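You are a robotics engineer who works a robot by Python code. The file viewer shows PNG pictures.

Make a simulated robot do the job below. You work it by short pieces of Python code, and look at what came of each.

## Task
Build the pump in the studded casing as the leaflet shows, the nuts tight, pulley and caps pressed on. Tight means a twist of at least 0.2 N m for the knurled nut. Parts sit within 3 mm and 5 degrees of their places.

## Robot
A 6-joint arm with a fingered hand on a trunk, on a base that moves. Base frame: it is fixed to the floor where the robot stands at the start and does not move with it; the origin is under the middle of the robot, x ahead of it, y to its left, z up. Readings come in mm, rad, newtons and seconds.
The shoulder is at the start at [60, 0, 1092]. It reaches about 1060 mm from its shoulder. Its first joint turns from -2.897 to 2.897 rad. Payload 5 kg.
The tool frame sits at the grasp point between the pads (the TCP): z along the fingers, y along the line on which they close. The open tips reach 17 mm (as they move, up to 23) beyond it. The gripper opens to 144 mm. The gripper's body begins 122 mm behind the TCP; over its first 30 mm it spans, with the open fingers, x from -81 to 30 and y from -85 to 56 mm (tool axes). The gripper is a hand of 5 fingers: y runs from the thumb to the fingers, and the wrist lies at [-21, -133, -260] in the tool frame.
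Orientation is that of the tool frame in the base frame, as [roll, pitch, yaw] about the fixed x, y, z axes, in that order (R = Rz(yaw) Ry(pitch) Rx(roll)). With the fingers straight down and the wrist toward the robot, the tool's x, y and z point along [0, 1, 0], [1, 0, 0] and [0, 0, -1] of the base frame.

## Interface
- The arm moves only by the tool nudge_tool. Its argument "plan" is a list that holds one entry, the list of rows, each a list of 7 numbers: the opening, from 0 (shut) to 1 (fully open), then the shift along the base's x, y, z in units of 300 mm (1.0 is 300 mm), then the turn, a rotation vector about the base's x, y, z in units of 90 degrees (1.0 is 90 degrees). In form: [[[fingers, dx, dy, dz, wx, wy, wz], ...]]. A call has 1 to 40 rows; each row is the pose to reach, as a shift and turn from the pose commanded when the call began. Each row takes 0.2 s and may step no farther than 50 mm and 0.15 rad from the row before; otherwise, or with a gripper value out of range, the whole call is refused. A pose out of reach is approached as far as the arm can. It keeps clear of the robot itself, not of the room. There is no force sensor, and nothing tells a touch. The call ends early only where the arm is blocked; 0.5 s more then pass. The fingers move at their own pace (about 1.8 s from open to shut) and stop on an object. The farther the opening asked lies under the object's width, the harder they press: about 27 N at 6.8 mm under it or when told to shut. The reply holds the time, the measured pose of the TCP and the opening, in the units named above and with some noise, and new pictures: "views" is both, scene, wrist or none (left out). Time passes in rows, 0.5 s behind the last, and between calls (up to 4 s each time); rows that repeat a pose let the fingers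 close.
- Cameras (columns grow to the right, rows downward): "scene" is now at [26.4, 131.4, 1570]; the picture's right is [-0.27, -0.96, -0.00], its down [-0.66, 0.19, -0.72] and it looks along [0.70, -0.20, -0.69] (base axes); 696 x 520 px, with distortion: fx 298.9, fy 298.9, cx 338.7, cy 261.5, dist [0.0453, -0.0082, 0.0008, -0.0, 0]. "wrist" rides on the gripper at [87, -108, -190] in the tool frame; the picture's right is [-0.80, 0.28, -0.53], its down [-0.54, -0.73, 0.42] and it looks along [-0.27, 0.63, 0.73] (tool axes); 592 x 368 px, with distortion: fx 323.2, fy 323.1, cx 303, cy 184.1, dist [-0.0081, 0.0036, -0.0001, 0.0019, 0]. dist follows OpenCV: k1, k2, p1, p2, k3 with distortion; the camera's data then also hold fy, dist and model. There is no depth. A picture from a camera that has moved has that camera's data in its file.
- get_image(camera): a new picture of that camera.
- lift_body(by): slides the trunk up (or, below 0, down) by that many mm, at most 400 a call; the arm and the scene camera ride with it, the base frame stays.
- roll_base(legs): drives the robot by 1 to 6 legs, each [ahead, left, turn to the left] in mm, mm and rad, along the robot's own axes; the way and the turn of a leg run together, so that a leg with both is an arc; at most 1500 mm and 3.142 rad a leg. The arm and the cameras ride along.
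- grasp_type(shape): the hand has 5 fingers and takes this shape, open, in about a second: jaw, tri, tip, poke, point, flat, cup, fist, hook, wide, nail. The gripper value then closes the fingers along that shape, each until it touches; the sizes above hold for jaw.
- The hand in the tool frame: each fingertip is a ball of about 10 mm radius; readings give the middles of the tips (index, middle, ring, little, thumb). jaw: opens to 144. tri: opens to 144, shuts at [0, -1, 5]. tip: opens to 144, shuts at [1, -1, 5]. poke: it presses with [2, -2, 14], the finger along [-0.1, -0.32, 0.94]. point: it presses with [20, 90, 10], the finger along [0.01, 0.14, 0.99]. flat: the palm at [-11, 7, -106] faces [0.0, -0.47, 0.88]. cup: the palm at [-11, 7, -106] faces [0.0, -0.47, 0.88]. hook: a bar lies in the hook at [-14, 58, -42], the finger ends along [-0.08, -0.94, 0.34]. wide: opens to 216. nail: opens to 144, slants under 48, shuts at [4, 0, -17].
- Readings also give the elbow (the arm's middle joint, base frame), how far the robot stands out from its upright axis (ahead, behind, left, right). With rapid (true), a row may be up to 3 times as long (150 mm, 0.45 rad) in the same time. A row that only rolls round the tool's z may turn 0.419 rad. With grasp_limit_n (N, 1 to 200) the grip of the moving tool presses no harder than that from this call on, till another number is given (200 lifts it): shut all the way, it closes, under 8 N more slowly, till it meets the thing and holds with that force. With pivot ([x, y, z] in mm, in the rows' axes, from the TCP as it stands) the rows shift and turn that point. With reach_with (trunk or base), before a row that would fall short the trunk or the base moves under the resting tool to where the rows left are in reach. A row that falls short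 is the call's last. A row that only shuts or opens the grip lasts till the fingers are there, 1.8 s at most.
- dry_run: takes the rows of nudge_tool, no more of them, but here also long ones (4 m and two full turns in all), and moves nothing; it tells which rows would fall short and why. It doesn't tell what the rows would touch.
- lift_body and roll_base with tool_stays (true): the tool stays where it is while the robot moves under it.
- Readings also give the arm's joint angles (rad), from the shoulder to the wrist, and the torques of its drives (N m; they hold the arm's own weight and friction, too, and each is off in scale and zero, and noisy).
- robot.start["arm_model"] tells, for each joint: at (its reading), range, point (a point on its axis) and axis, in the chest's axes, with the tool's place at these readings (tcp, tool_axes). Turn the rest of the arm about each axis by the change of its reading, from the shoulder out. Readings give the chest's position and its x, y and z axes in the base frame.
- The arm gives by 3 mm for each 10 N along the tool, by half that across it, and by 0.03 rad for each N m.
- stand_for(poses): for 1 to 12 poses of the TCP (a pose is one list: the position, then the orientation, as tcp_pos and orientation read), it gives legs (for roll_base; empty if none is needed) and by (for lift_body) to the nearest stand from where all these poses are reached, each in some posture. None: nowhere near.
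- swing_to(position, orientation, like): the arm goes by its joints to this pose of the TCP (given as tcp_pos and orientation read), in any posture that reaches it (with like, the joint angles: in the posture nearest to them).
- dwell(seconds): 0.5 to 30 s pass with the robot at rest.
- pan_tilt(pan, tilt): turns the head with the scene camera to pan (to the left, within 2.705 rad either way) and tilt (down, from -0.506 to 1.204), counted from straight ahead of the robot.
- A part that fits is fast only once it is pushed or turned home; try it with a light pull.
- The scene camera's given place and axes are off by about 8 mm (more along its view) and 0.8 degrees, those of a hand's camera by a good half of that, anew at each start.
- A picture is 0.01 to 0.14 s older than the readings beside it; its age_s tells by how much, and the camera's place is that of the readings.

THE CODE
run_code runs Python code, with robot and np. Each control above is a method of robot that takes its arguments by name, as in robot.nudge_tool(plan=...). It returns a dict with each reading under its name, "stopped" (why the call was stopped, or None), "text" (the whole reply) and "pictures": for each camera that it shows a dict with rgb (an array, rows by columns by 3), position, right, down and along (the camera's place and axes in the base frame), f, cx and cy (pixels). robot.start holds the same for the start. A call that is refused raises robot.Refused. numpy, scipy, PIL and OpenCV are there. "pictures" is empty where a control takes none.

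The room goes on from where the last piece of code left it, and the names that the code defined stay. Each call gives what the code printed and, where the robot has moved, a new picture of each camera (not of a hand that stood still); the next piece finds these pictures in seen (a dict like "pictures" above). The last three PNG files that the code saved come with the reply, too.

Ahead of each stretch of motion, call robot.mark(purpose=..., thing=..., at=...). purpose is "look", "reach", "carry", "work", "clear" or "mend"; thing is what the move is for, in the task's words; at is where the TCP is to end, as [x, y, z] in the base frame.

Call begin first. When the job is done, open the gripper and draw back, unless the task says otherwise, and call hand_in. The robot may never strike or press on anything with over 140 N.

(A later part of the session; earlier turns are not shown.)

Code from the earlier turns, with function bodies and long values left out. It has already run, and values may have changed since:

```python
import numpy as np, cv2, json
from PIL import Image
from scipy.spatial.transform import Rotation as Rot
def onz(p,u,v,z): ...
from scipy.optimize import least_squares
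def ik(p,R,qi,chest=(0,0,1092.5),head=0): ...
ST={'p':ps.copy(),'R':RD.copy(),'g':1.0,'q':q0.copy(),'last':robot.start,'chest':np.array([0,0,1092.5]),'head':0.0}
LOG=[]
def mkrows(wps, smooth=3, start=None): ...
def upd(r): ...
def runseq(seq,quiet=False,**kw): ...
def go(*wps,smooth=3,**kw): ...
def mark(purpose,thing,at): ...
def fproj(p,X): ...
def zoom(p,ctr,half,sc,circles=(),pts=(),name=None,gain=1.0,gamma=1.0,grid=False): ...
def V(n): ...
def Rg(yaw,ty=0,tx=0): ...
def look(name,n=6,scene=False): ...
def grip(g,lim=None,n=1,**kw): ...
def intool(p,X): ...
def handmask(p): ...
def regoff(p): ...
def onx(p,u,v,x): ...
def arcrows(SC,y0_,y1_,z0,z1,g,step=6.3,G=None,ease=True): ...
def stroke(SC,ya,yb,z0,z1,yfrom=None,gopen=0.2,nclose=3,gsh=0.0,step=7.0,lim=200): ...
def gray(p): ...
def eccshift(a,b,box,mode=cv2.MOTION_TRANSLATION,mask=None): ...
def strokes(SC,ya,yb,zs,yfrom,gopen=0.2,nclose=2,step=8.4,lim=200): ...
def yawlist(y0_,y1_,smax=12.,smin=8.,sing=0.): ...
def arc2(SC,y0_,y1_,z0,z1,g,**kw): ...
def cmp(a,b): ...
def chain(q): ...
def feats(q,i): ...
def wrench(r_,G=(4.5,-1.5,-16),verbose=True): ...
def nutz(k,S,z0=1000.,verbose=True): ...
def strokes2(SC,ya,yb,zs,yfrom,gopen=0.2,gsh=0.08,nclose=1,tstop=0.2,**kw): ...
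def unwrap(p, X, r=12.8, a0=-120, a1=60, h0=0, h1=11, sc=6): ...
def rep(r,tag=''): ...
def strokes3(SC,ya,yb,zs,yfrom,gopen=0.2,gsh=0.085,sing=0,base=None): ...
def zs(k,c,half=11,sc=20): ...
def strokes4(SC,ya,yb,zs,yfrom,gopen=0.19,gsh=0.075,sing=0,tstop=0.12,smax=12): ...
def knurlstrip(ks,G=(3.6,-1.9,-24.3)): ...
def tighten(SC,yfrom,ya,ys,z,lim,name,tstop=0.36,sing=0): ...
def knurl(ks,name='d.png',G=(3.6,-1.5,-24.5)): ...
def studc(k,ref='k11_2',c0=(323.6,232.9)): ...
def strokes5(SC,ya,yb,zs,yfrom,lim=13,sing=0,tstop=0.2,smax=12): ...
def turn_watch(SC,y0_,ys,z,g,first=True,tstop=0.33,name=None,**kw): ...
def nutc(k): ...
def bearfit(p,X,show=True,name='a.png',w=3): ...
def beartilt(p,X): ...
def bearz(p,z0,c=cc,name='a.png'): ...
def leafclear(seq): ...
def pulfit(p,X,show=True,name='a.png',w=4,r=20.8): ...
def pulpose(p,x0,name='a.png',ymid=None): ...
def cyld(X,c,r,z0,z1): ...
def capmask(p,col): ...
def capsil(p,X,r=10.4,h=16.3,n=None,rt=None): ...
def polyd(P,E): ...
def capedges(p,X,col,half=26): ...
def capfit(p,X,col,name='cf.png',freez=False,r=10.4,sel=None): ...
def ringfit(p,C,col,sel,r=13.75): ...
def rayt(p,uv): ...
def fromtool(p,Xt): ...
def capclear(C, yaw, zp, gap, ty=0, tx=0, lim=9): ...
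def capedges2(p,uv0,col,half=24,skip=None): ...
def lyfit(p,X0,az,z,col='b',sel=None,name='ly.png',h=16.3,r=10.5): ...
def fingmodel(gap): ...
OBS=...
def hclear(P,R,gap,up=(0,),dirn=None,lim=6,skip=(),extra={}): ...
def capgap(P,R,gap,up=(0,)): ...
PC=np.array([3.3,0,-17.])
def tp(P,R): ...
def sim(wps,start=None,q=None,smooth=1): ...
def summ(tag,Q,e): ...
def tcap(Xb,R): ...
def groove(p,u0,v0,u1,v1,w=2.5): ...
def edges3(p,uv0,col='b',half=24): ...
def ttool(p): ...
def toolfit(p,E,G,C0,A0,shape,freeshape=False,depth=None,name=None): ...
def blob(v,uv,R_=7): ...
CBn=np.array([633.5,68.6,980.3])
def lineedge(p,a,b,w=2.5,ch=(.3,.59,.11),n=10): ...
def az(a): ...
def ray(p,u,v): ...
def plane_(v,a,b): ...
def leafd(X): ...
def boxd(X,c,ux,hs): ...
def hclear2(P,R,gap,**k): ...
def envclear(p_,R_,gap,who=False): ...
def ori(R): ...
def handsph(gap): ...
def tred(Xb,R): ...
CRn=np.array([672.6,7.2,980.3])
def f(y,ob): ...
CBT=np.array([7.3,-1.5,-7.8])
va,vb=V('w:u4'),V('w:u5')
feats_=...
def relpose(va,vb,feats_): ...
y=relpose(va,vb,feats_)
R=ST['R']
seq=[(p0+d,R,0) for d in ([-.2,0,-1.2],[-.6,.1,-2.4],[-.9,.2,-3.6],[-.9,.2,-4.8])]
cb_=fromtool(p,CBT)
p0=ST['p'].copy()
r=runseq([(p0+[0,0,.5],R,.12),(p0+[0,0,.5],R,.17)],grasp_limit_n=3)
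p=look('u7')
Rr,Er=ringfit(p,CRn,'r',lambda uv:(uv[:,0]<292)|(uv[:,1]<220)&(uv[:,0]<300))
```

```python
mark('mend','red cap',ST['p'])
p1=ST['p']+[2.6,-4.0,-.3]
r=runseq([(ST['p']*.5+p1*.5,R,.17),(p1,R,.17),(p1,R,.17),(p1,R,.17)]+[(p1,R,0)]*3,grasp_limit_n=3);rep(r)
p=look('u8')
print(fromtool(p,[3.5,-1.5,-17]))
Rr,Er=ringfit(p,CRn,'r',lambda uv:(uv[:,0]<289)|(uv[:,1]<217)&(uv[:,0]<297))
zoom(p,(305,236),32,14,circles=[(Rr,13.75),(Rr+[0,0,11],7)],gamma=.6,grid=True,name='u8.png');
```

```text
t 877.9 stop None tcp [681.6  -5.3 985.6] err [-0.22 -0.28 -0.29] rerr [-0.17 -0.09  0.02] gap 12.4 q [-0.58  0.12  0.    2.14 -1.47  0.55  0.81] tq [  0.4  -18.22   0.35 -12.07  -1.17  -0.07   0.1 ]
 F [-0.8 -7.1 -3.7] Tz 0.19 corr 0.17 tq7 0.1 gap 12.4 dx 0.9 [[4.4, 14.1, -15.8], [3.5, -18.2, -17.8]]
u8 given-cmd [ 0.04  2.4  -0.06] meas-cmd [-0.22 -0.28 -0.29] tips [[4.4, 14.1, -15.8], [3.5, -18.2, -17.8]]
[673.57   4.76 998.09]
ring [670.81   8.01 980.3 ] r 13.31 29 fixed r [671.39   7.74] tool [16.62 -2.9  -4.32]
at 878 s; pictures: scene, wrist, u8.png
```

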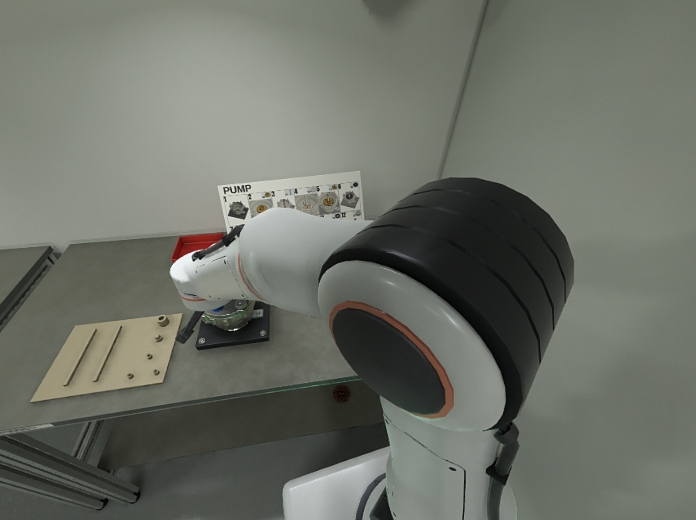

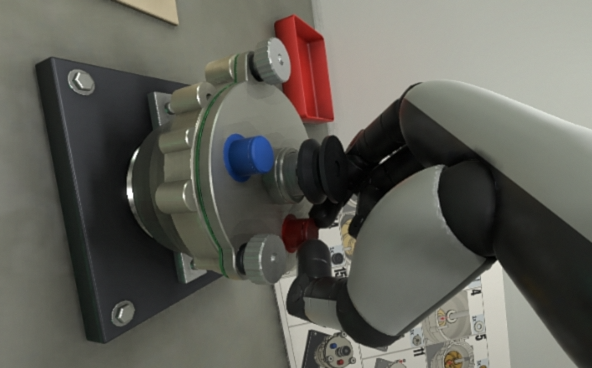

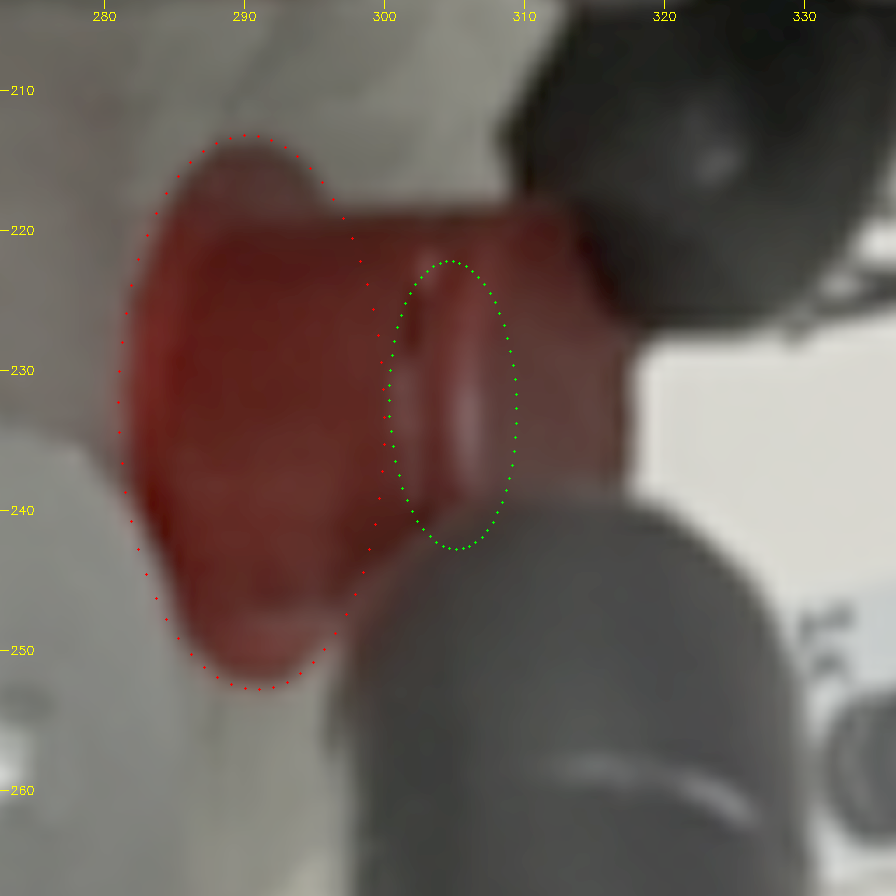

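```python
p0=ST['p'].copy();R=ST['R']
RK=Rg(12,0);tg=np.array([672,2,1056.])
mark('reach','red cap',[672,6,1011])
seq=[(p0,R,.19)]+mkrows([(p0+[0,-1,30],R,.19,12),(tg,RK,.19,14,.12)],2,start=(p0,R,.19))
s,Q,e=seq,None,None
q=ST['q'].copy();Q=[q]
for p_,R_,g_ in seq: q,e=ik(p_,R_,q,ST['chest'],ST['head']);Q.append(q)
summ('up',np.array(Q),e);print([min(hclear(p_+R_@PC,R_,27,lim=200,skip=('nr',)).values()) for p_,R_,g_ in seq])
r=runseq(seq,grasp_limit_n=200)
r=robot.grasp_type(shape='poke');upd(r);LOG.append(r);ST['g']=1.0;print(r['text'])
p=look('v1',scene=True)
s_=V('s:v1');Image.fromarray(s_['rgb'][200:340,140:300]).resize((1120,980),Image.BICUBIC).save('v1s.png')
```

```text
up n 11 err 0.0 qend [-0.38  0.02  0.    1.97 -0.36  0.61  0.16] min|q6| 0.55 maxdq 0.18 q5 -1.47 -0.36 q7 0.16 0.81
[3.0, 5.6, 8.5, 9.4, 12.6, 17.1, 22.8, 29.0, 35.3, 41.6, 44.7]
t 881.6 stop None tcp [ 670.9    2.6 1055.6] err [-1.1  0.6 -0.4] rerr [-0.01  0.03  0.1 ] gap 28.3 q [-0.38  0.01  0.    1.97 -0.36  0.61  0.15] tq [  0.55 -18.29   0.42 -14.25  -0.3   -3.08  -0.05]
time: 883.2
tcp_pos: [670.6, 2.2, 1055.9]
orientation: [3.14, 0.002, 1.782]
finger_gap: 0.0
shape: poke
fingertips: [[3.3, 4.6, 5.9], [-11.9, -4.6, -60.0], [-35.5, -10.7, -70.7], [-53.8, -12.4, -80.1], [14.4, -1.3, -54.2]]
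joint angles: [-0.38, 0.012, 0.0, 1.97, -0.36, 0.611, 0.157]
joint torques: [0.4, -17.46, 0.34, -14.31, -0.28, -3.12, -0.02]
elbow: [182.7, -194.6, 1444.8]
trunk travel left (down, up): [-501.0, 89.0]
robot x, y, heading: [80.9, -208.4, -0.002]
stands out: [657.0, 319.0, 319.0, 319.0]
chest position: [80.3, -209.3, 1092.0]
chest axes: [[1.0, 0.0002, -0.0006], [-0.0002, 1.0, -0.0008], [0.0006, 0.0008, 1.0]]
head pan, tilt: [-0.274, 0.761]
v1 given-cmd [-0.4   0.12  0.23] meas-cmd [-1.4  0.2 -0.1] tips [[3.3, 4.6, 5.9], [14.4, -1.3, -54.2]]
at 883 s; pictures: scene, wrist, v1s.png
```

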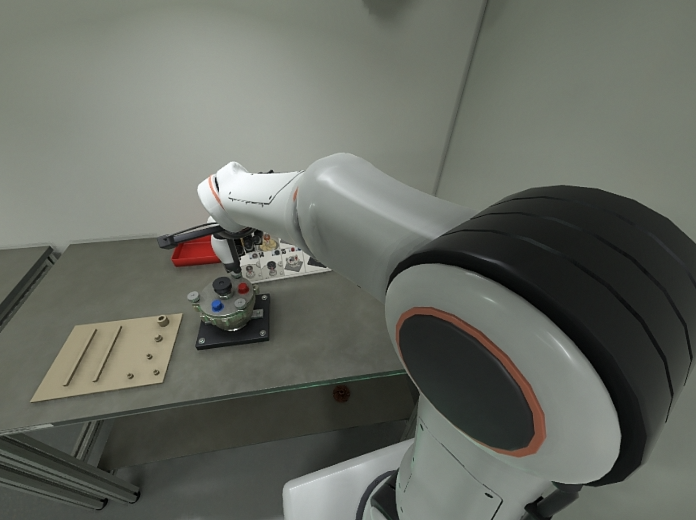

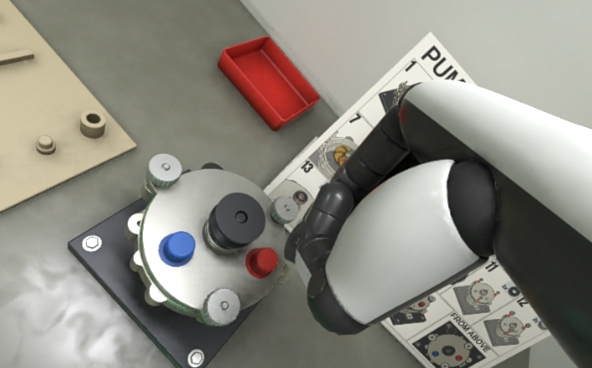

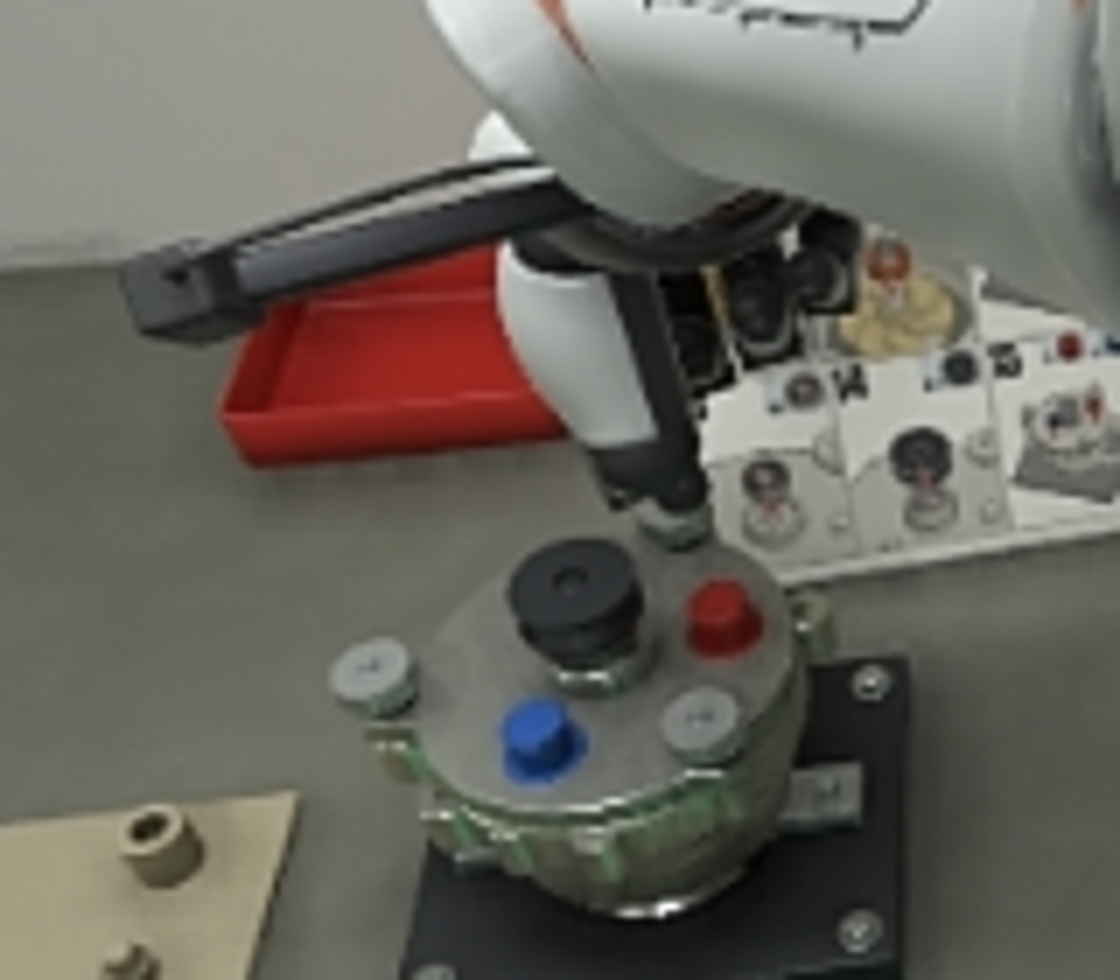

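```python
o=regoff(p) if False else None
Xr=capfit(p,CRn+[0,0,16.3],'r',name=None,sel=lambda E:E[:,0]>258);Xb=capfit(p,CBn+[0,0,16.3],'b',name=None,sel=lambda E:E[:,0]>176)
PK=np.array([3.,2.,15.])
def tpk(X,R): return np.array(X,float)-R@PK
top=np.array([672.4,7.2,996.6])
mark('work','red cap',tpk(top,RK))
seq=mkrows([(tpk(top+[0,0,6],RK),RK,1.0,16),(tpk(top-[0,0,22],RK),RK,1.0,4.7)],smooth=2);seq+=[seq[-1]]*3
r=runseq(seq);rep(r)
p=look('v2')
zoom(p,(290,245),50,9,gamma=.6,grid=True,name='v2.png');
```

```text
cap [670.98   5.88 996.6 ] r 11.85 tool [ 3.77  0.42 59.42] 43 0.45
cap [631.69  67.72 996.6 ] r 12.03 tool [ 72.46 -25.07  59.32] 39 0.35
t 886.3 stop None tcp [ 675.4    4.6 1007.2] err [ 4.33  0.75 17.6 ] rerr [ 0.71 -1.17 -0.25] gap 0.0 q [-0.38  0.07  0.    2.04 -0.39  0.45  0.29] tq [-1.93 -1.64  0.37  1.13  0.22  2.92 -0.27]
 F [  1.2 -15.5  20.8] Tz 0.41 corr 0.43 tq7 -0.27 gap 0.0 dx -4.8 [[4.1, -3.9, 1.8], [8.9, -4.7, -58.0]]
v2 given-cmd [ 4.9   0.05 19.53] meas-cmd [ 4.33  0.75 17.6 ] tips [[4.1, -3.9, 1.8], [8.9, -4.7, -58.0]]
at 886 s; pictures: scene, wrist, v2.png
```

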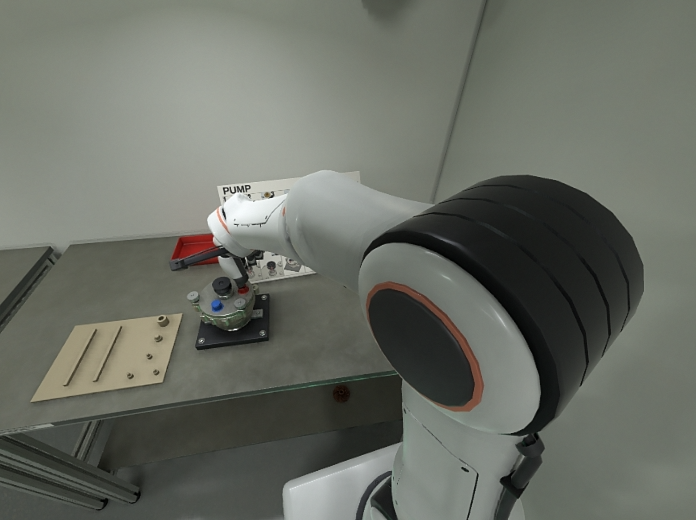

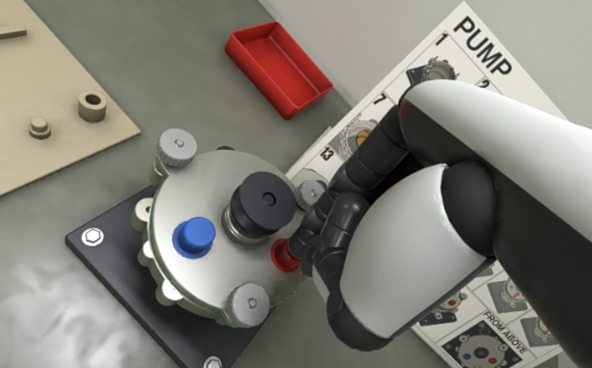

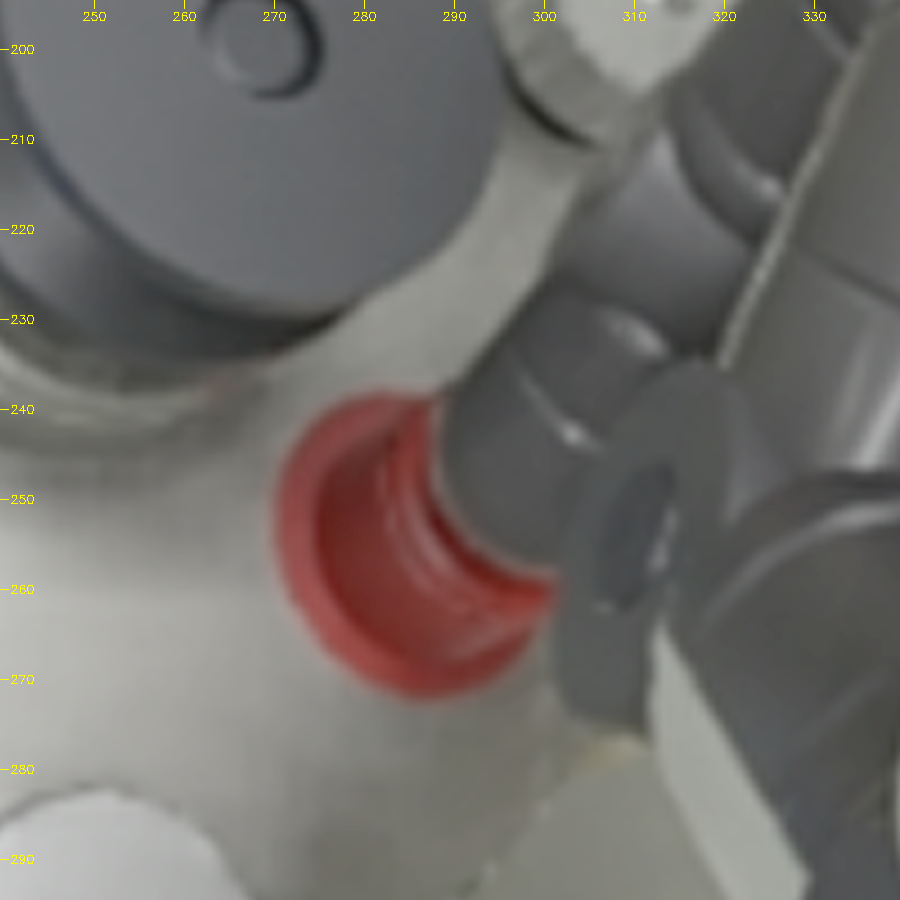

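```python
topB=np.array([633.2,69.0,996.6]);p0=ST['p'].copy()
for RB in (Rg(50,4,-14),Rg(45,4,-12),Rg(55,4,-16)):
    wps=[(tpk(top+[0,0,5],RK),RK,1.0,9),(tpk([655,10,1032],Rg(22,2,-3)),Rg(22,2,-3),1.0,16),(tpk([625,45,1030],RB),RB,1.0,20),(tpk(topB+[-1,0,20],RB),RB,1.0,14),(tpk(topB+[0,0,6],RB),RB,1.0,8)]
    s,Q,e=sim(wps,smooth=2);summ('b',Q,e)
RB=Rg(50,4,-14)
wps=[(tpk(top+[0,0,5],RK),RK,1.0,9),(tpk([655,10,1032],Rg(22,2,-3)),Rg(22,2,-3),1.0,16),(tpk([625,45,1030],RB),RB,1.0,20),(tpk(topB+[-1,0,20],RB),RB,1.0,14),(tpk(topB+[0,0,6],RB),RB,1.0,8)]
s,Q,e=sim(wps,smooth=2)
FP=np.vstack([np.linspace((3.3,4.6,5.9,10),(6,12,-15,10.5),4),np.linspace((6,12,-15,10.5),(7,32,-42,11),4),np.linspace((-16,38,-44,11),(-14,5,-45,11),4),[(15,-30,-42,14),(14,-1,-54,11)]])
print([round(float(min((cyld(FP[:,:3]@R_.T+p_,*OBS[k])-FP[:,3]).min() for k in ('pul','L','F','B'))),0) for p_,R_,g_ in s])
```

```text
b n 16 err 0.0 qend [-0.24  0.05  0.    2.15  1.1   0.64 -1.78] min|q6| 0.44 maxdq 0.42 q5 -0.4 1.1 q7 -1.78 0.3
b n 16 err 0.0 qend [-0.28  0.03  0.    2.16  1.04  0.54 -1.58] min|q6| 0.44 maxdq 0.34 q5 -0.4 1.04 q7 -1.58 0.3
b n 17 err 0.0 qend [-0.2   0.08  0.    2.13  1.11  0.76 -1.94] min|q6| 0.44 maxdq 0.4 q5 -0.4 1.11 q7 -1.94 0.3
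[7.0, 7.0, 8.0, 9.0, 9.0, 13.0, 15.0, 13.0, 13.0, 16.0, 17.0, 13.0, 11.0, 11.0, 11.0, 10.0]
at 886 s; pictures: none, as the robot has not moved
```

```python
mark('reach','blue cap',tpk(topB,RB))
r=runseq(s);rep(r)
p=look('v3')
mark('work','blue cap',tpk(topB,RB))
ft=ttool(p);zoom(p,(295,255),70,7,gamma=.6,grid=True,name='v3.png',circles=[(topB,10.3),(CBn,13.75),(top,10.3),(CRn,13.75)],pts=[ft([3.3,4.6,5.9])[0],ft(PK)[0]])
print(fromtool(p,[3.3,4.6,5.9]))
```

```text
t 889.9 stop None tcp [ 631.2   61.9 1015.6] err [-1.55 -0.28 -0.83] rerr [-0.08 -0.07 -0.19] gap 0.0 q [-0.25  0.04  0.    2.15  1.1   0.64 -1.77] tq [  0.19 -16.93   0.48 -13.24   1.75   0.88  -0.01]
 F [ 0.3 -0.2 -1.2] Tz -0.08 corr -0.07 tq7 -0.01 gap 0.0 dx -4.9 [[4.0, 0.3, 3.4], [8.9, -4.7, -58.0]]
v3 given-cmd [-0.43 -0.57  0.69] meas-cmd [-1.55 -0.28 -0.83] tips [[4.0, 0.3, 3.4], [8.9, -4.7, -58.0]]
[ 632.85   68.72 1011.88]
at 890 s; pictures: scene, wrist, v3.png
```

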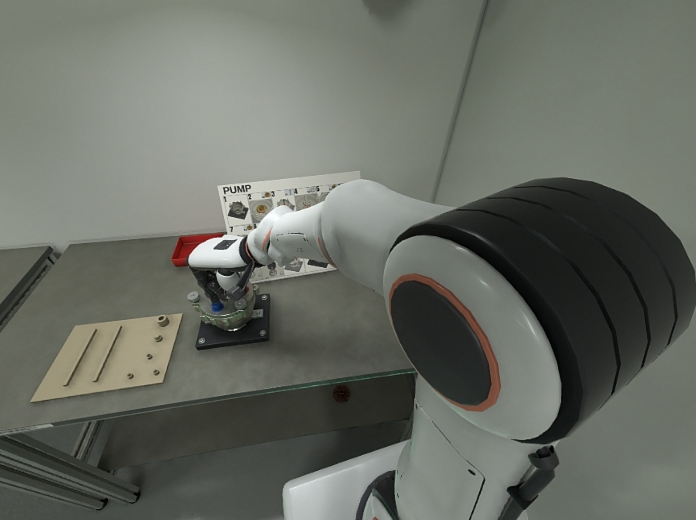

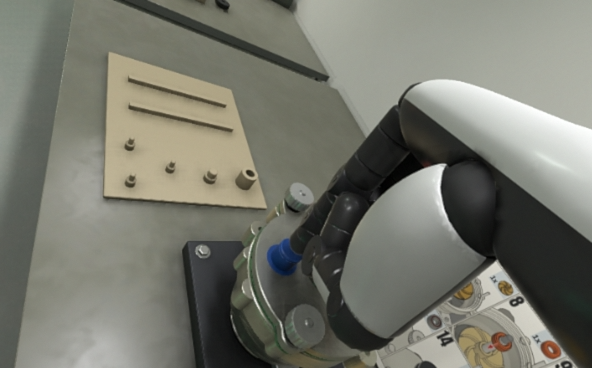

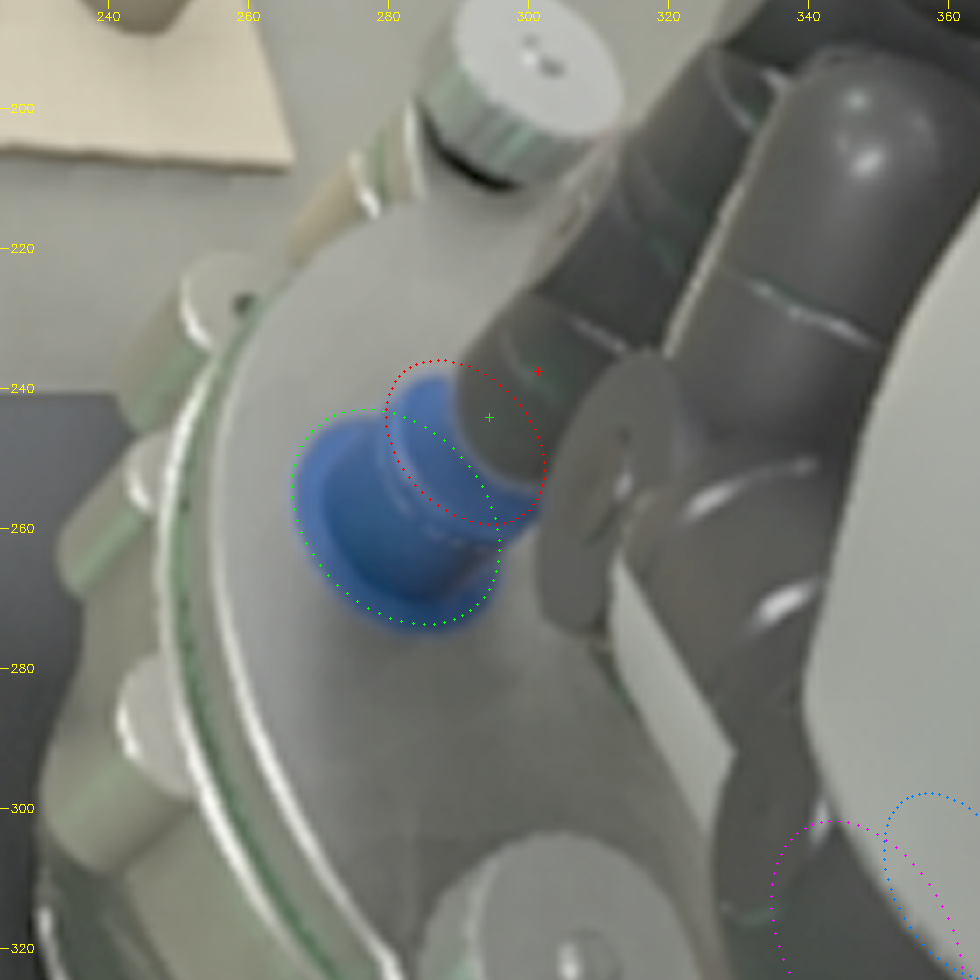

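```python
print(fromtool(p,[4,.3,3.4]))
p0=ST['p']+[3.6,3.2,0]
seq=mkrows([(p0-[0,0,3],None,None,4),(p0-[0,0,31],None,None,4.7)],smooth=1);seq+=[seq[-1]]*3
r=runseq(seq);rep(r)
p=look('v4')
zoom(p,(295,250),50,9,gamma=.6,grid=True,name='v4.png');
```

```text
[ 629.36   65.4  1013.31]
t 892.6 stop None tcp [ 637.3   64.5 1005.8] err [ 0.95 -0.88 20.37] rerr [ 0.98 -0.85 -0.45] gap 0.0 q [-0.24  0.07  0.    2.16  1.21  0.63 -1.88] tq [-0.17  0.34  0.25  0.75 -2.93 -3.95 -0.62]
 F [-6.  -3.7 38.7] Tz 0.22 corr 0.11 tq7 -0.62 gap 0.0 dx -4.2 [[4.3, -0.8, 3.5], [8.5, -4.7, -57.9]]
v4 given-cmd [ 1.   -0.03 20.65] meas-cmd [ 0.95 -0.88 20.37] tips [[4.3, -0.8, 3.5], [8.5, -4.7, -57.9]]
at 893 s; pictures: scene, wrist, v4.png
```

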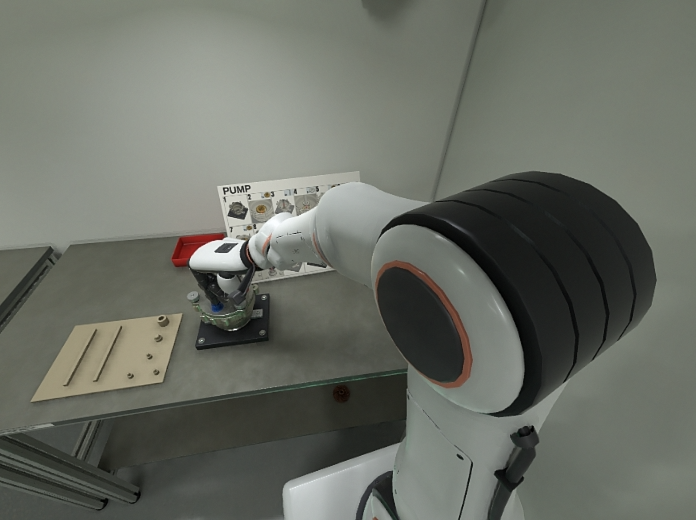

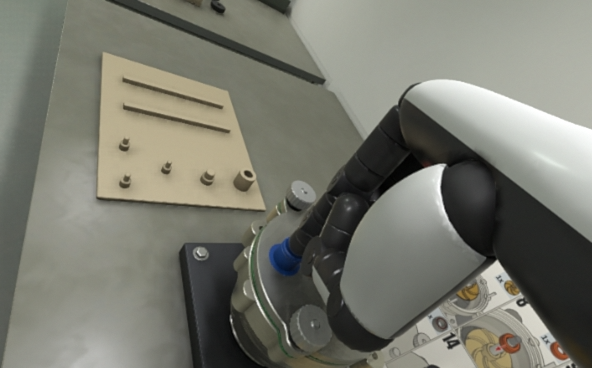

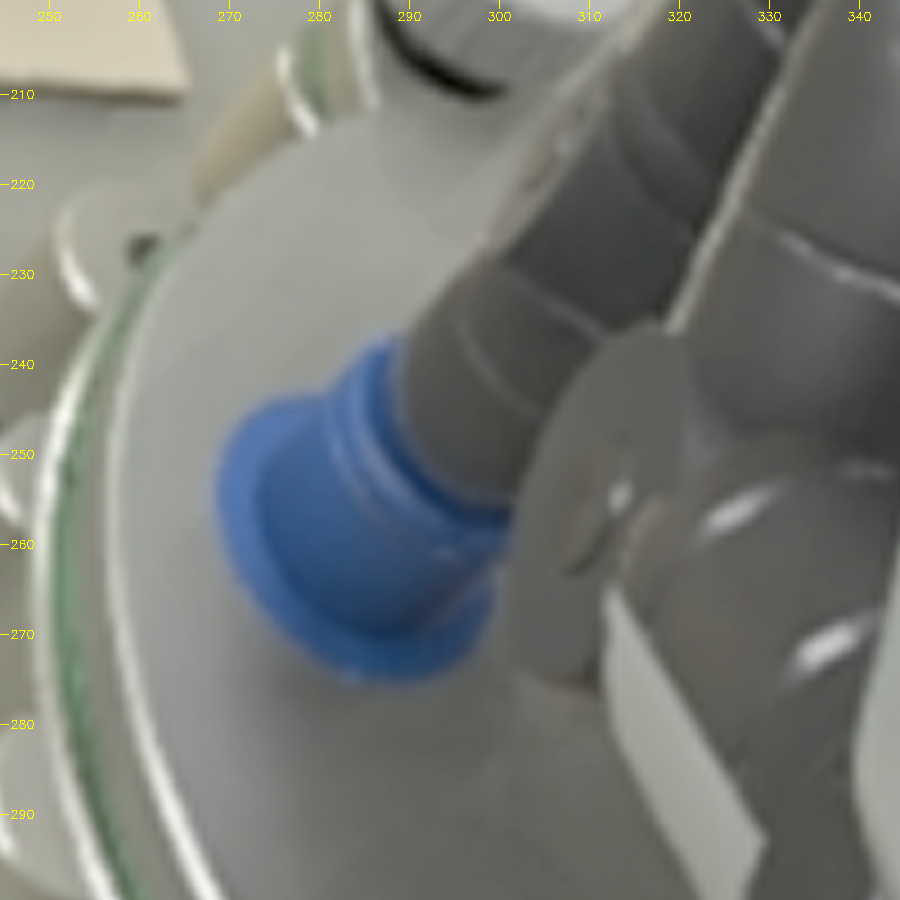

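```python
BALL=np.array([4.2,-.5,3.5])
def tball(X,R): return np.array(X,float)+[0,0,9]-R@BALL
PP=np.array([662.9,53.6,1023.]);p0=ST['p'].copy()
mark('work','pulley',tball(PP,RB))
wps=[(p0+[0,0,26],None,None,10),(tball([636,67,1030],RB),None,None,16),(tball(PP+[0,0,9],RB),None,None,14),(tball(PP+[0,0,2],RB),None,None,7)]
seq=mkrows(wps,2);print([round(float((cyld(FP[:,:3]@R_.T+p_+R_@[.9,-5,-2.4],*OBS['pul'])-FP[:,3]).min()),0) for p_,R_,g_ in seq])
seq+=mkrows([(tball(PP-[0,0,25],RB),RB,1.0,4.6)],1,start=seq[-1]);seq+=[seq[-1]]*3
r=runseq(seq);rep(r)
p=look('v5')
zoom(p,(295,250),50,9,gamma=.5,grid=True,name='v5.png');
```

```text
[3.0, 10.0, 11.0, 10.0, 10.0, 10.0, 7.0, 8.0, 5.0, 1.0]
t 896.9 stop None tcp [ 666.6   51.4 1033.9] err [ 0.49  0.87 23.68] rerr [ 1.45 -0.72 -0.36] gap 0.0 q [-0.19  0.1   0.    2.05  1.06  0.71 -1.78] tq [ 0.51  1.55  0.38  1.84 -3.94 -4.35 -0.79]
 F [-7.7 -6.1 40.4] Tz 0.18 corr 0.04 tq7 -0.79 gap 0.0 dx -6.2 [[2.3, -0.3, 4.0], [8.5, -4.7, -57.9]]
v5 given-cmd [-0.2  -1.   24.26] meas-cmd [ 0.49  0.87 23.68] tips [[2.3, -0.3, 4.0], [8.5, -4.7, -57.9]]
at 897 s; pictures: scene, wrist, v5.png
```

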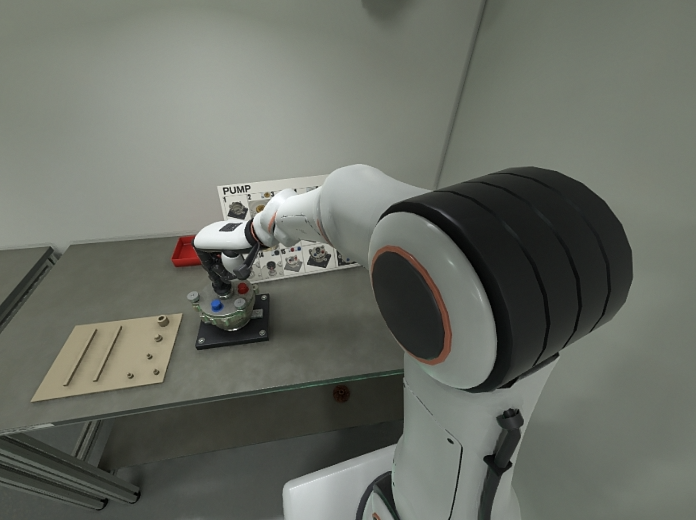

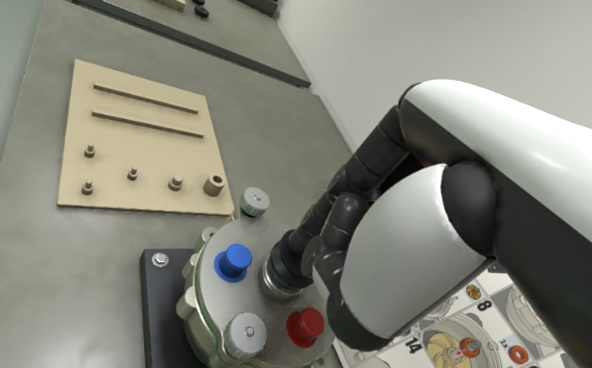

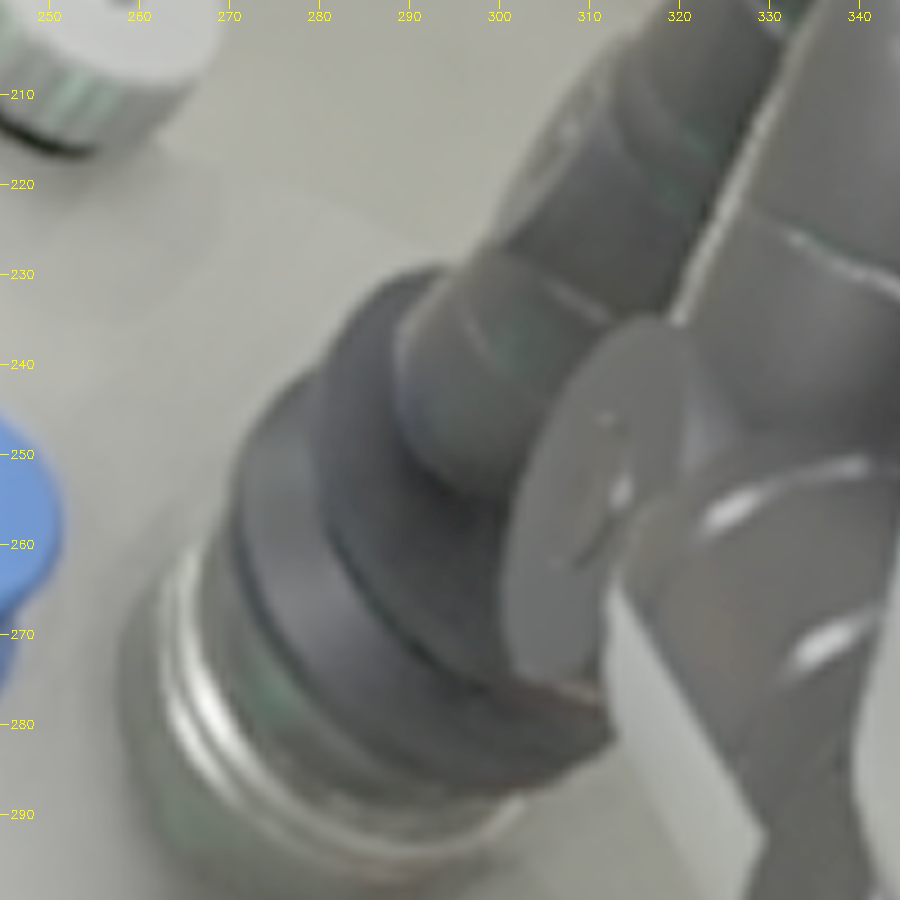

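```python
RT=Rg(33,0);p0=ST['p'].copy()
tT=tp([672.4,7.3,992.5],RT);print(tT)
mark('reach','red cap',tT)
wps=[(p0+[0,0,32],None,None,11),(np.array([672,10,1060.]),RT,None,16,.1)]
r=go(*wps,smooth=2)
r=robot.grasp_type(shape='nail');upd(r);LOG.append(r);ST['g']=1.0
p=look('v6')
X=pulfit(p,[670,49.4,1023],name='v6.png')
ims=[]
for n in ['p7','p13','q14','v1','v6']:
    v=V('w:'+n);c_=fproj(v,pulfit(v,[670,49,1023],show=False))
    im=zoom(v,c_,12,15).astype(float);m_=np.median(im);im=np.clip(im/m_*.55,0,1)*255
    ims.append(cv2.putText(im.astype(np.uint8),n,(5,15),0,.6,(255,0,0)))
Image.fromarray(np.hstack(ims)).save('cmp6.png')
```

```text
[674.2    4.53 975.5 ]
t 898.9 stop None tcp [ 673.2    9.6 1060.4] err [ 1.2 -0.4  0.4] rerr [ 0.21  0.1  -0.39] gap 0.0 q [-0.29  0.04  0.    1.92  0.15  0.66 -0.67] tq [ -0.07 -18.23   0.16 -14.78   0.59  -2.35   0.04]
v6 given-cmd [ 0.13 -0.26 -0.24] meas-cmd [ 0.2 -0.2 -1.1] tips [[-0.4, 77.5, 5.0], [0.5, -79.7, 4.0]]
pulley [ 670.37   48.28 1023.  ] tool [33.21 19.34 36.5 ] 41 r 5.29 0.08
pulley [ 668.84   49.35 1023.  ] tool [  4.39   0.2  -24.11] 37 r 5.3 0.1
pulley [ 670.64   49.26 1023.  ] tool [ 0.27  7.68 23.03] 42 r 5.33 0.08
pulley [ 670.4    48.46 1023.  ] tool [-19.99  24.46  17.69] 45 r 5.34 0.12
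pulley [ 669.89   49.04 1023.  ] tool [46.18  8.43 33.01] 43 r 5.33 0.11
pulley [ 670.38   48.28 1023.  ] tool [33.2  19.35 36.5 ] 41 r 5.29 0.08
at 900 s; pictures: scene, wrist, v6.png, cmp6.png
```

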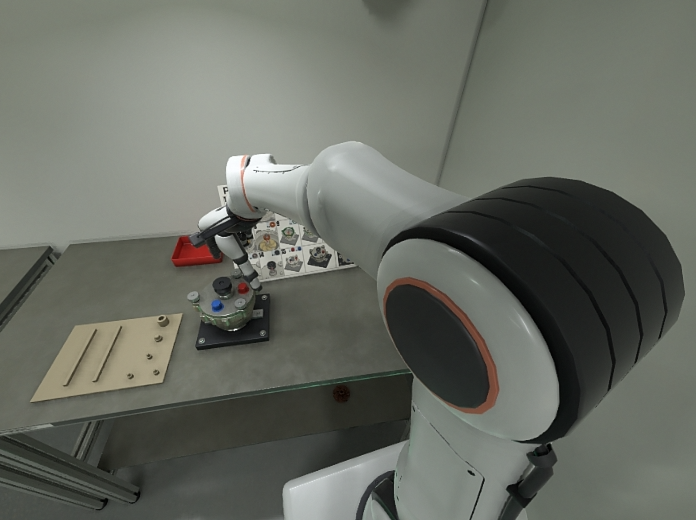

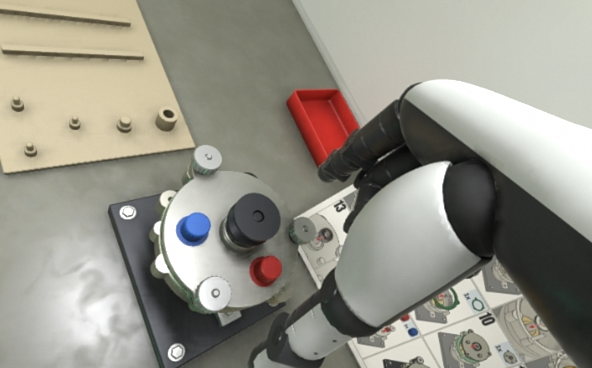

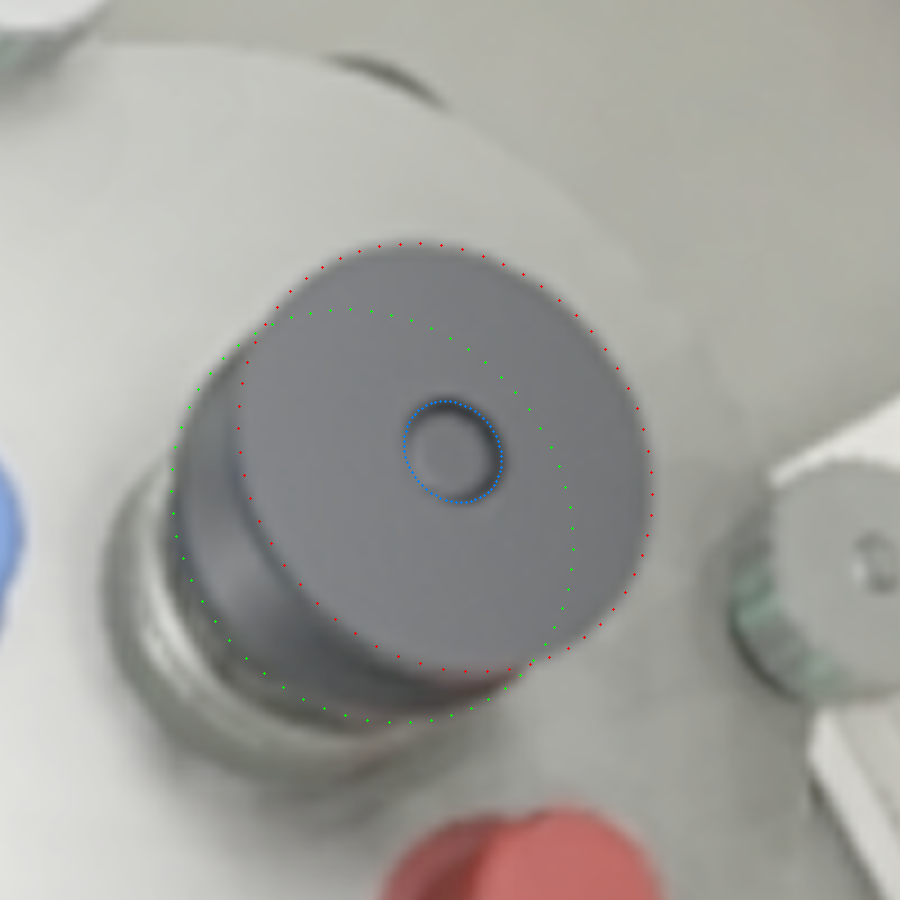

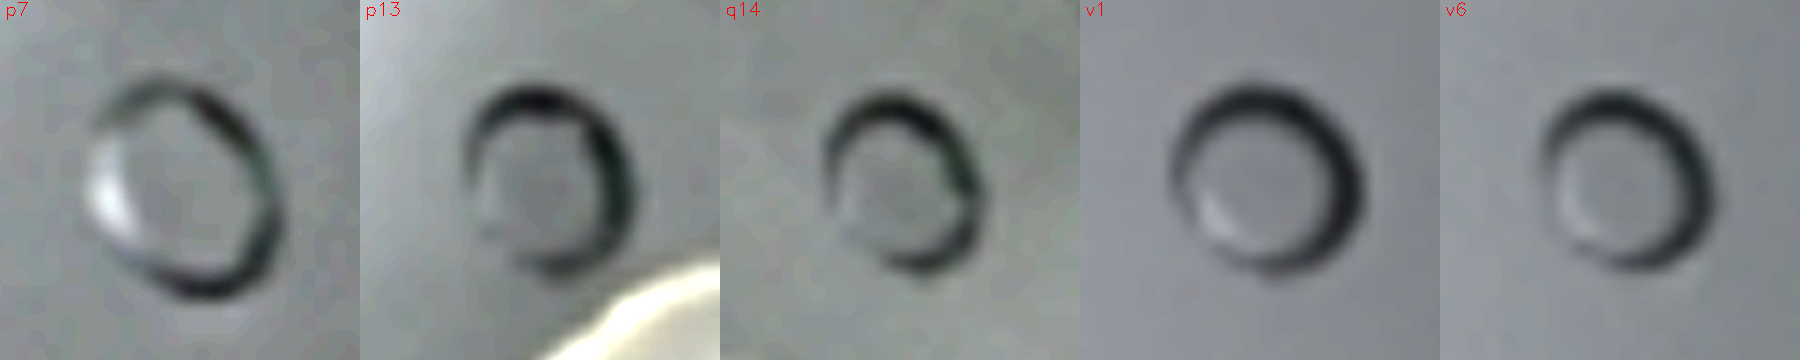

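```python
for yaw,ty,tx in ((35,0,-4),(37,0,-4),(36,-6,-4),(35,-10,-4)):
    print(yaw,ty,tx,hclear([672.4,7.3,992.5],Rg(yaw,ty,tx),27,up=(0,5,10,20,30),dirn=(0,0,1),lim=8,skip=('nr',)))
RT=Rg(35,-6,-4)
Rr,Er=ringfit(p,CRn,'r',lambda uv:(uv[:,0]<258)|(uv[:,1]>281))
tT=tp([672.6,7.0,992.3],RT)
seq=mkrows([(tT+[0,0,68],RT,.19,2.3),(tT+[0,0,22],RT,.19,16),(tT,RT,.19,5.5)],2)
seq=[(a,b,min(c,.19)) for a,b,c in seq]
for s_ in seq: print(s_[0].round(),round(s_[2],2),end='; ')
r=runseq(seq);rep(r)
p=look('v7')
Rr,Er=ringfit(p,CRn,'r',lambda uv:(uv[:,0]<303))
print('axis at pinch',intool(p,Rr+[0,0,12]))
zoom(p,(312,234),32,14,circles=[(Rr,13.75),(Rr+[0,0,16.3],10.3)],gamma=.6,grid=True,name='v7.png');
```

```text
35 0 -4 {'Tcov': 1.5, 'Ipul': 4.1, 'Iboss': 6.6, 'IB': 2.7, 'Icov': 2.8}
37 0 -4 {'Tcov': 1.5, 'Ipul': 3.3, 'Iboss': 5.8, 'IB': 3.8, 'Icov': 2.8}
36 -6 -4 {'Tcov': 1.5, 'Ipul': 3.8, 'Iboss': 6.3, 'IB': 4.1, 'Icov': 2.7}
35 -10 -4 {'Tcov': 1.5, 'Ipul': 4.2, 'Iboss': 6.7, 'IB': 4.1, 'Icov': 2.7}
ring [672.7    5.82 980.3 ] r 13.72 38 fixed r [672.74   5.81] tool [-3.84 -1.71 79.12]
[ 672.   10. 1059.] 0.19; [ 673.    9. 1057.] 0.19; [ 673.    8. 1055.] 0.19; [ 674.    7. 1053.] 0.19; [ 675.    6. 1051.] 0.19; [ 675.    6. 1049.] 0.19; [ 676.    5. 1047.] 0.19; [ 676.    4. 1045.] 0.19; [ 676.    4. 1036.] 0.19; [ 676.    4. 1021.] 0.19; [ 676.    4. 1005.] 0.19; [676.   4. 995.] 0.19; [676.   4. 990.] 0.19; [676.   4. 984.] 0.19; [676.   4. 979.] 0.19; [676.   4. 976.] 0.19; t 903.5 stop None tcp [676.1   4.1 976.4] err [-0.35  0.58  0.62] rerr [ 0.1  -0.1   0.11] gap 27.4 q [-0.31  0.1   0.    2.1   0.42  0.29 -0.84] tq [  1.09 -18.07   0.39 -12.3    0.19  -2.87   0.02]
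 F [-1.6  1.1  3. ] Tz 0.08 corr 0.06 tq7 0.02 gap 27.4 dx 0.8 [[3.2, 23.6, -15.5], [2.4, -25.3, -16.6]]
v7 given-cmd [-0.22  0.78  1.49] meas-cmd [-0.35  0.58  0.62] tips [[3.2, 23.6, -15.5], [2.4, -25.3, -16.6]]
ring [671.53   6.21 980.3 ] r 13.64 27 fixed r [671.61   6.11] tool [ 4.05 -2.31 -4.41]
axis at pinch [  2.82  -1.45 -16.31]
at 904 s; pictures: scene, wrist, v7.png
```

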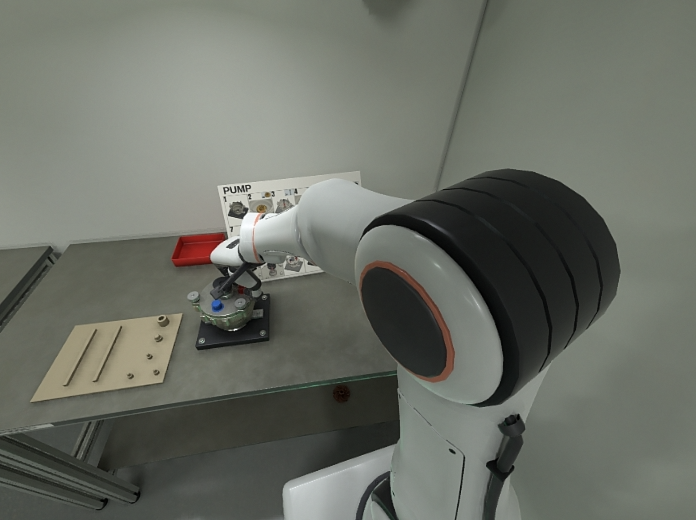

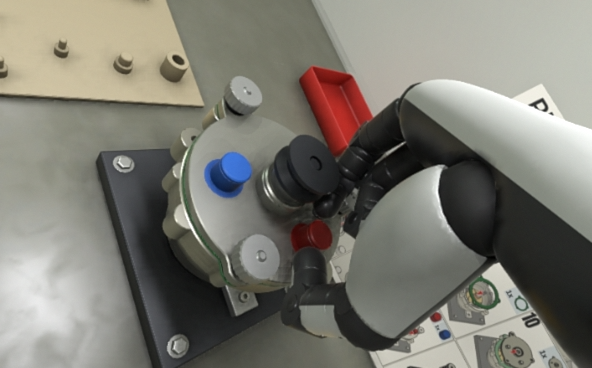

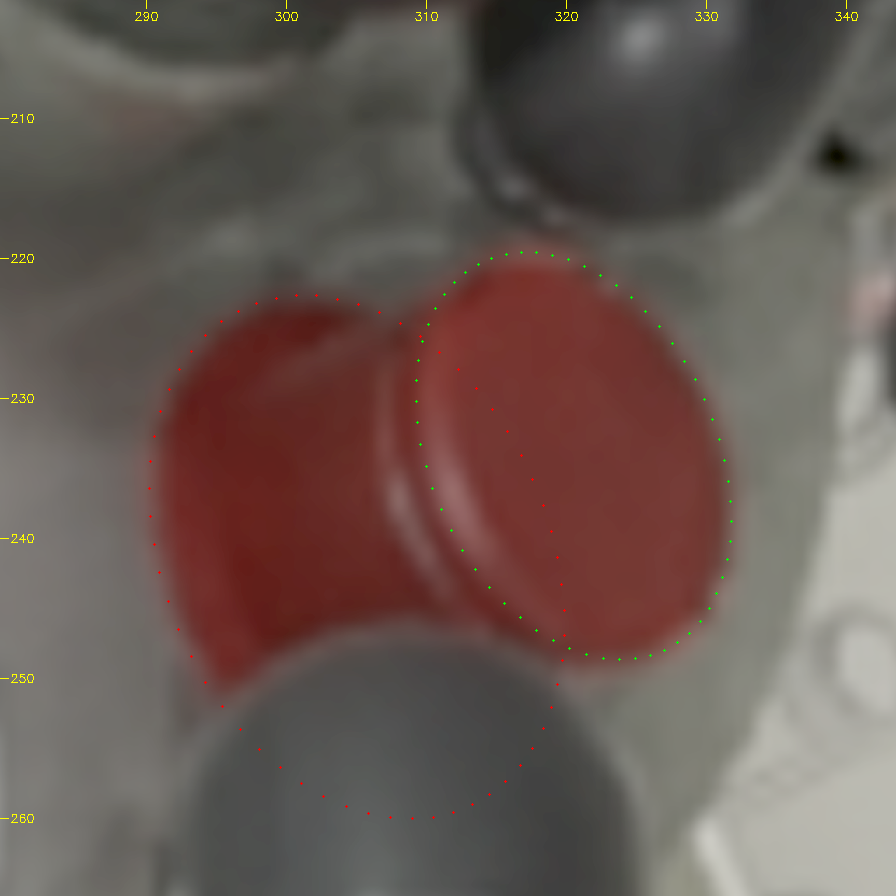

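```python
mark('work','red cap',ST['p']+[0,0,4])
r=grip(0,3,3);rep(r)
pa=look('v8')
p0=ST['p'].copy()
r=go((p0+[0,0,4.5],None,None,1.6),smooth=1);rep(r)
p=look('v9')
ims=[]
for n in ('v8','v9'):
    v=V('w:'+n);Rr,Er=ringfit(v,CRn,'r',lambda uv:(uv[:,0]<301))
    ims.append(zoom(v,(312,234),30,14,circles=[(Rr,13.75),(Rr+[0,0,16.3],10.3)],gamma=.6,grid=True))
Image.fromarray(np.hstack(ims)).save('v9.png')
```

```text
t 905.0 stop None tcp [676.3   3.7 974.4] err [-0.15  0.18 -1.38] rerr [-0.06  0.14  0.02] gap 16.9 q [-0.31  0.1   0.    2.1   0.41  0.29 -0.84] tq [  0.75 -18.94   0.42 -12.93   0.26  -2.47   0.  ]
 F [-0.8 -1.1 -0.4] Tz 0.01 corr -0.00 tq7 0.0 gap 16.9 dx 0.7 [[3.8, 18.2, -16.5], [3.1, -21.2, -18.6]]
v8 given-cmd [ 0.27  1.01 -0.74] meas-cmd [-0.15  0.18 -1.38] tips [[3.8, 18.2, -16.5], [3.1, -21.2, -18.6]]
t 906.1 stop None tcp [676.8   2.2 979.8] err [ 0.35 -1.32 -0.48] rerr [-0.02  0.17 -0.09] gap 15.1 q [-0.31  0.1   0.    2.1   0.39  0.3  -0.82] tq [  0.36 -19.13   0.46 -13.49   0.24  -2.17   0.04]
 F [ 0.  -2.4 -2.5] Tz 0.00 corr 0.00 tq7 0.04 gap 15.1 dx 1.2 [[4.2, 17.4, -15.9], [3.0, -19.9, -17.7]]
v9 given-cmd [-0.25  0.57 -0.8 ] meas-cmd [ 0.35 -1.32 -0.48] tips [[4.2, 17.4, -15.9], [3.0, -19.9, -17.7]]
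ring [671.28   6.29 980.3 ] r 13.71 20 fixed r [671.31   6.25] tool [ 4.32 -2.51 -6.04]
ring [673.1   5.6 980.3] r 13.99 26 fixed r [672.95   5.84] tool [ 3.95 -1.34 -0.98]
at 906 s; pictures: scene, wrist, v9.png
```

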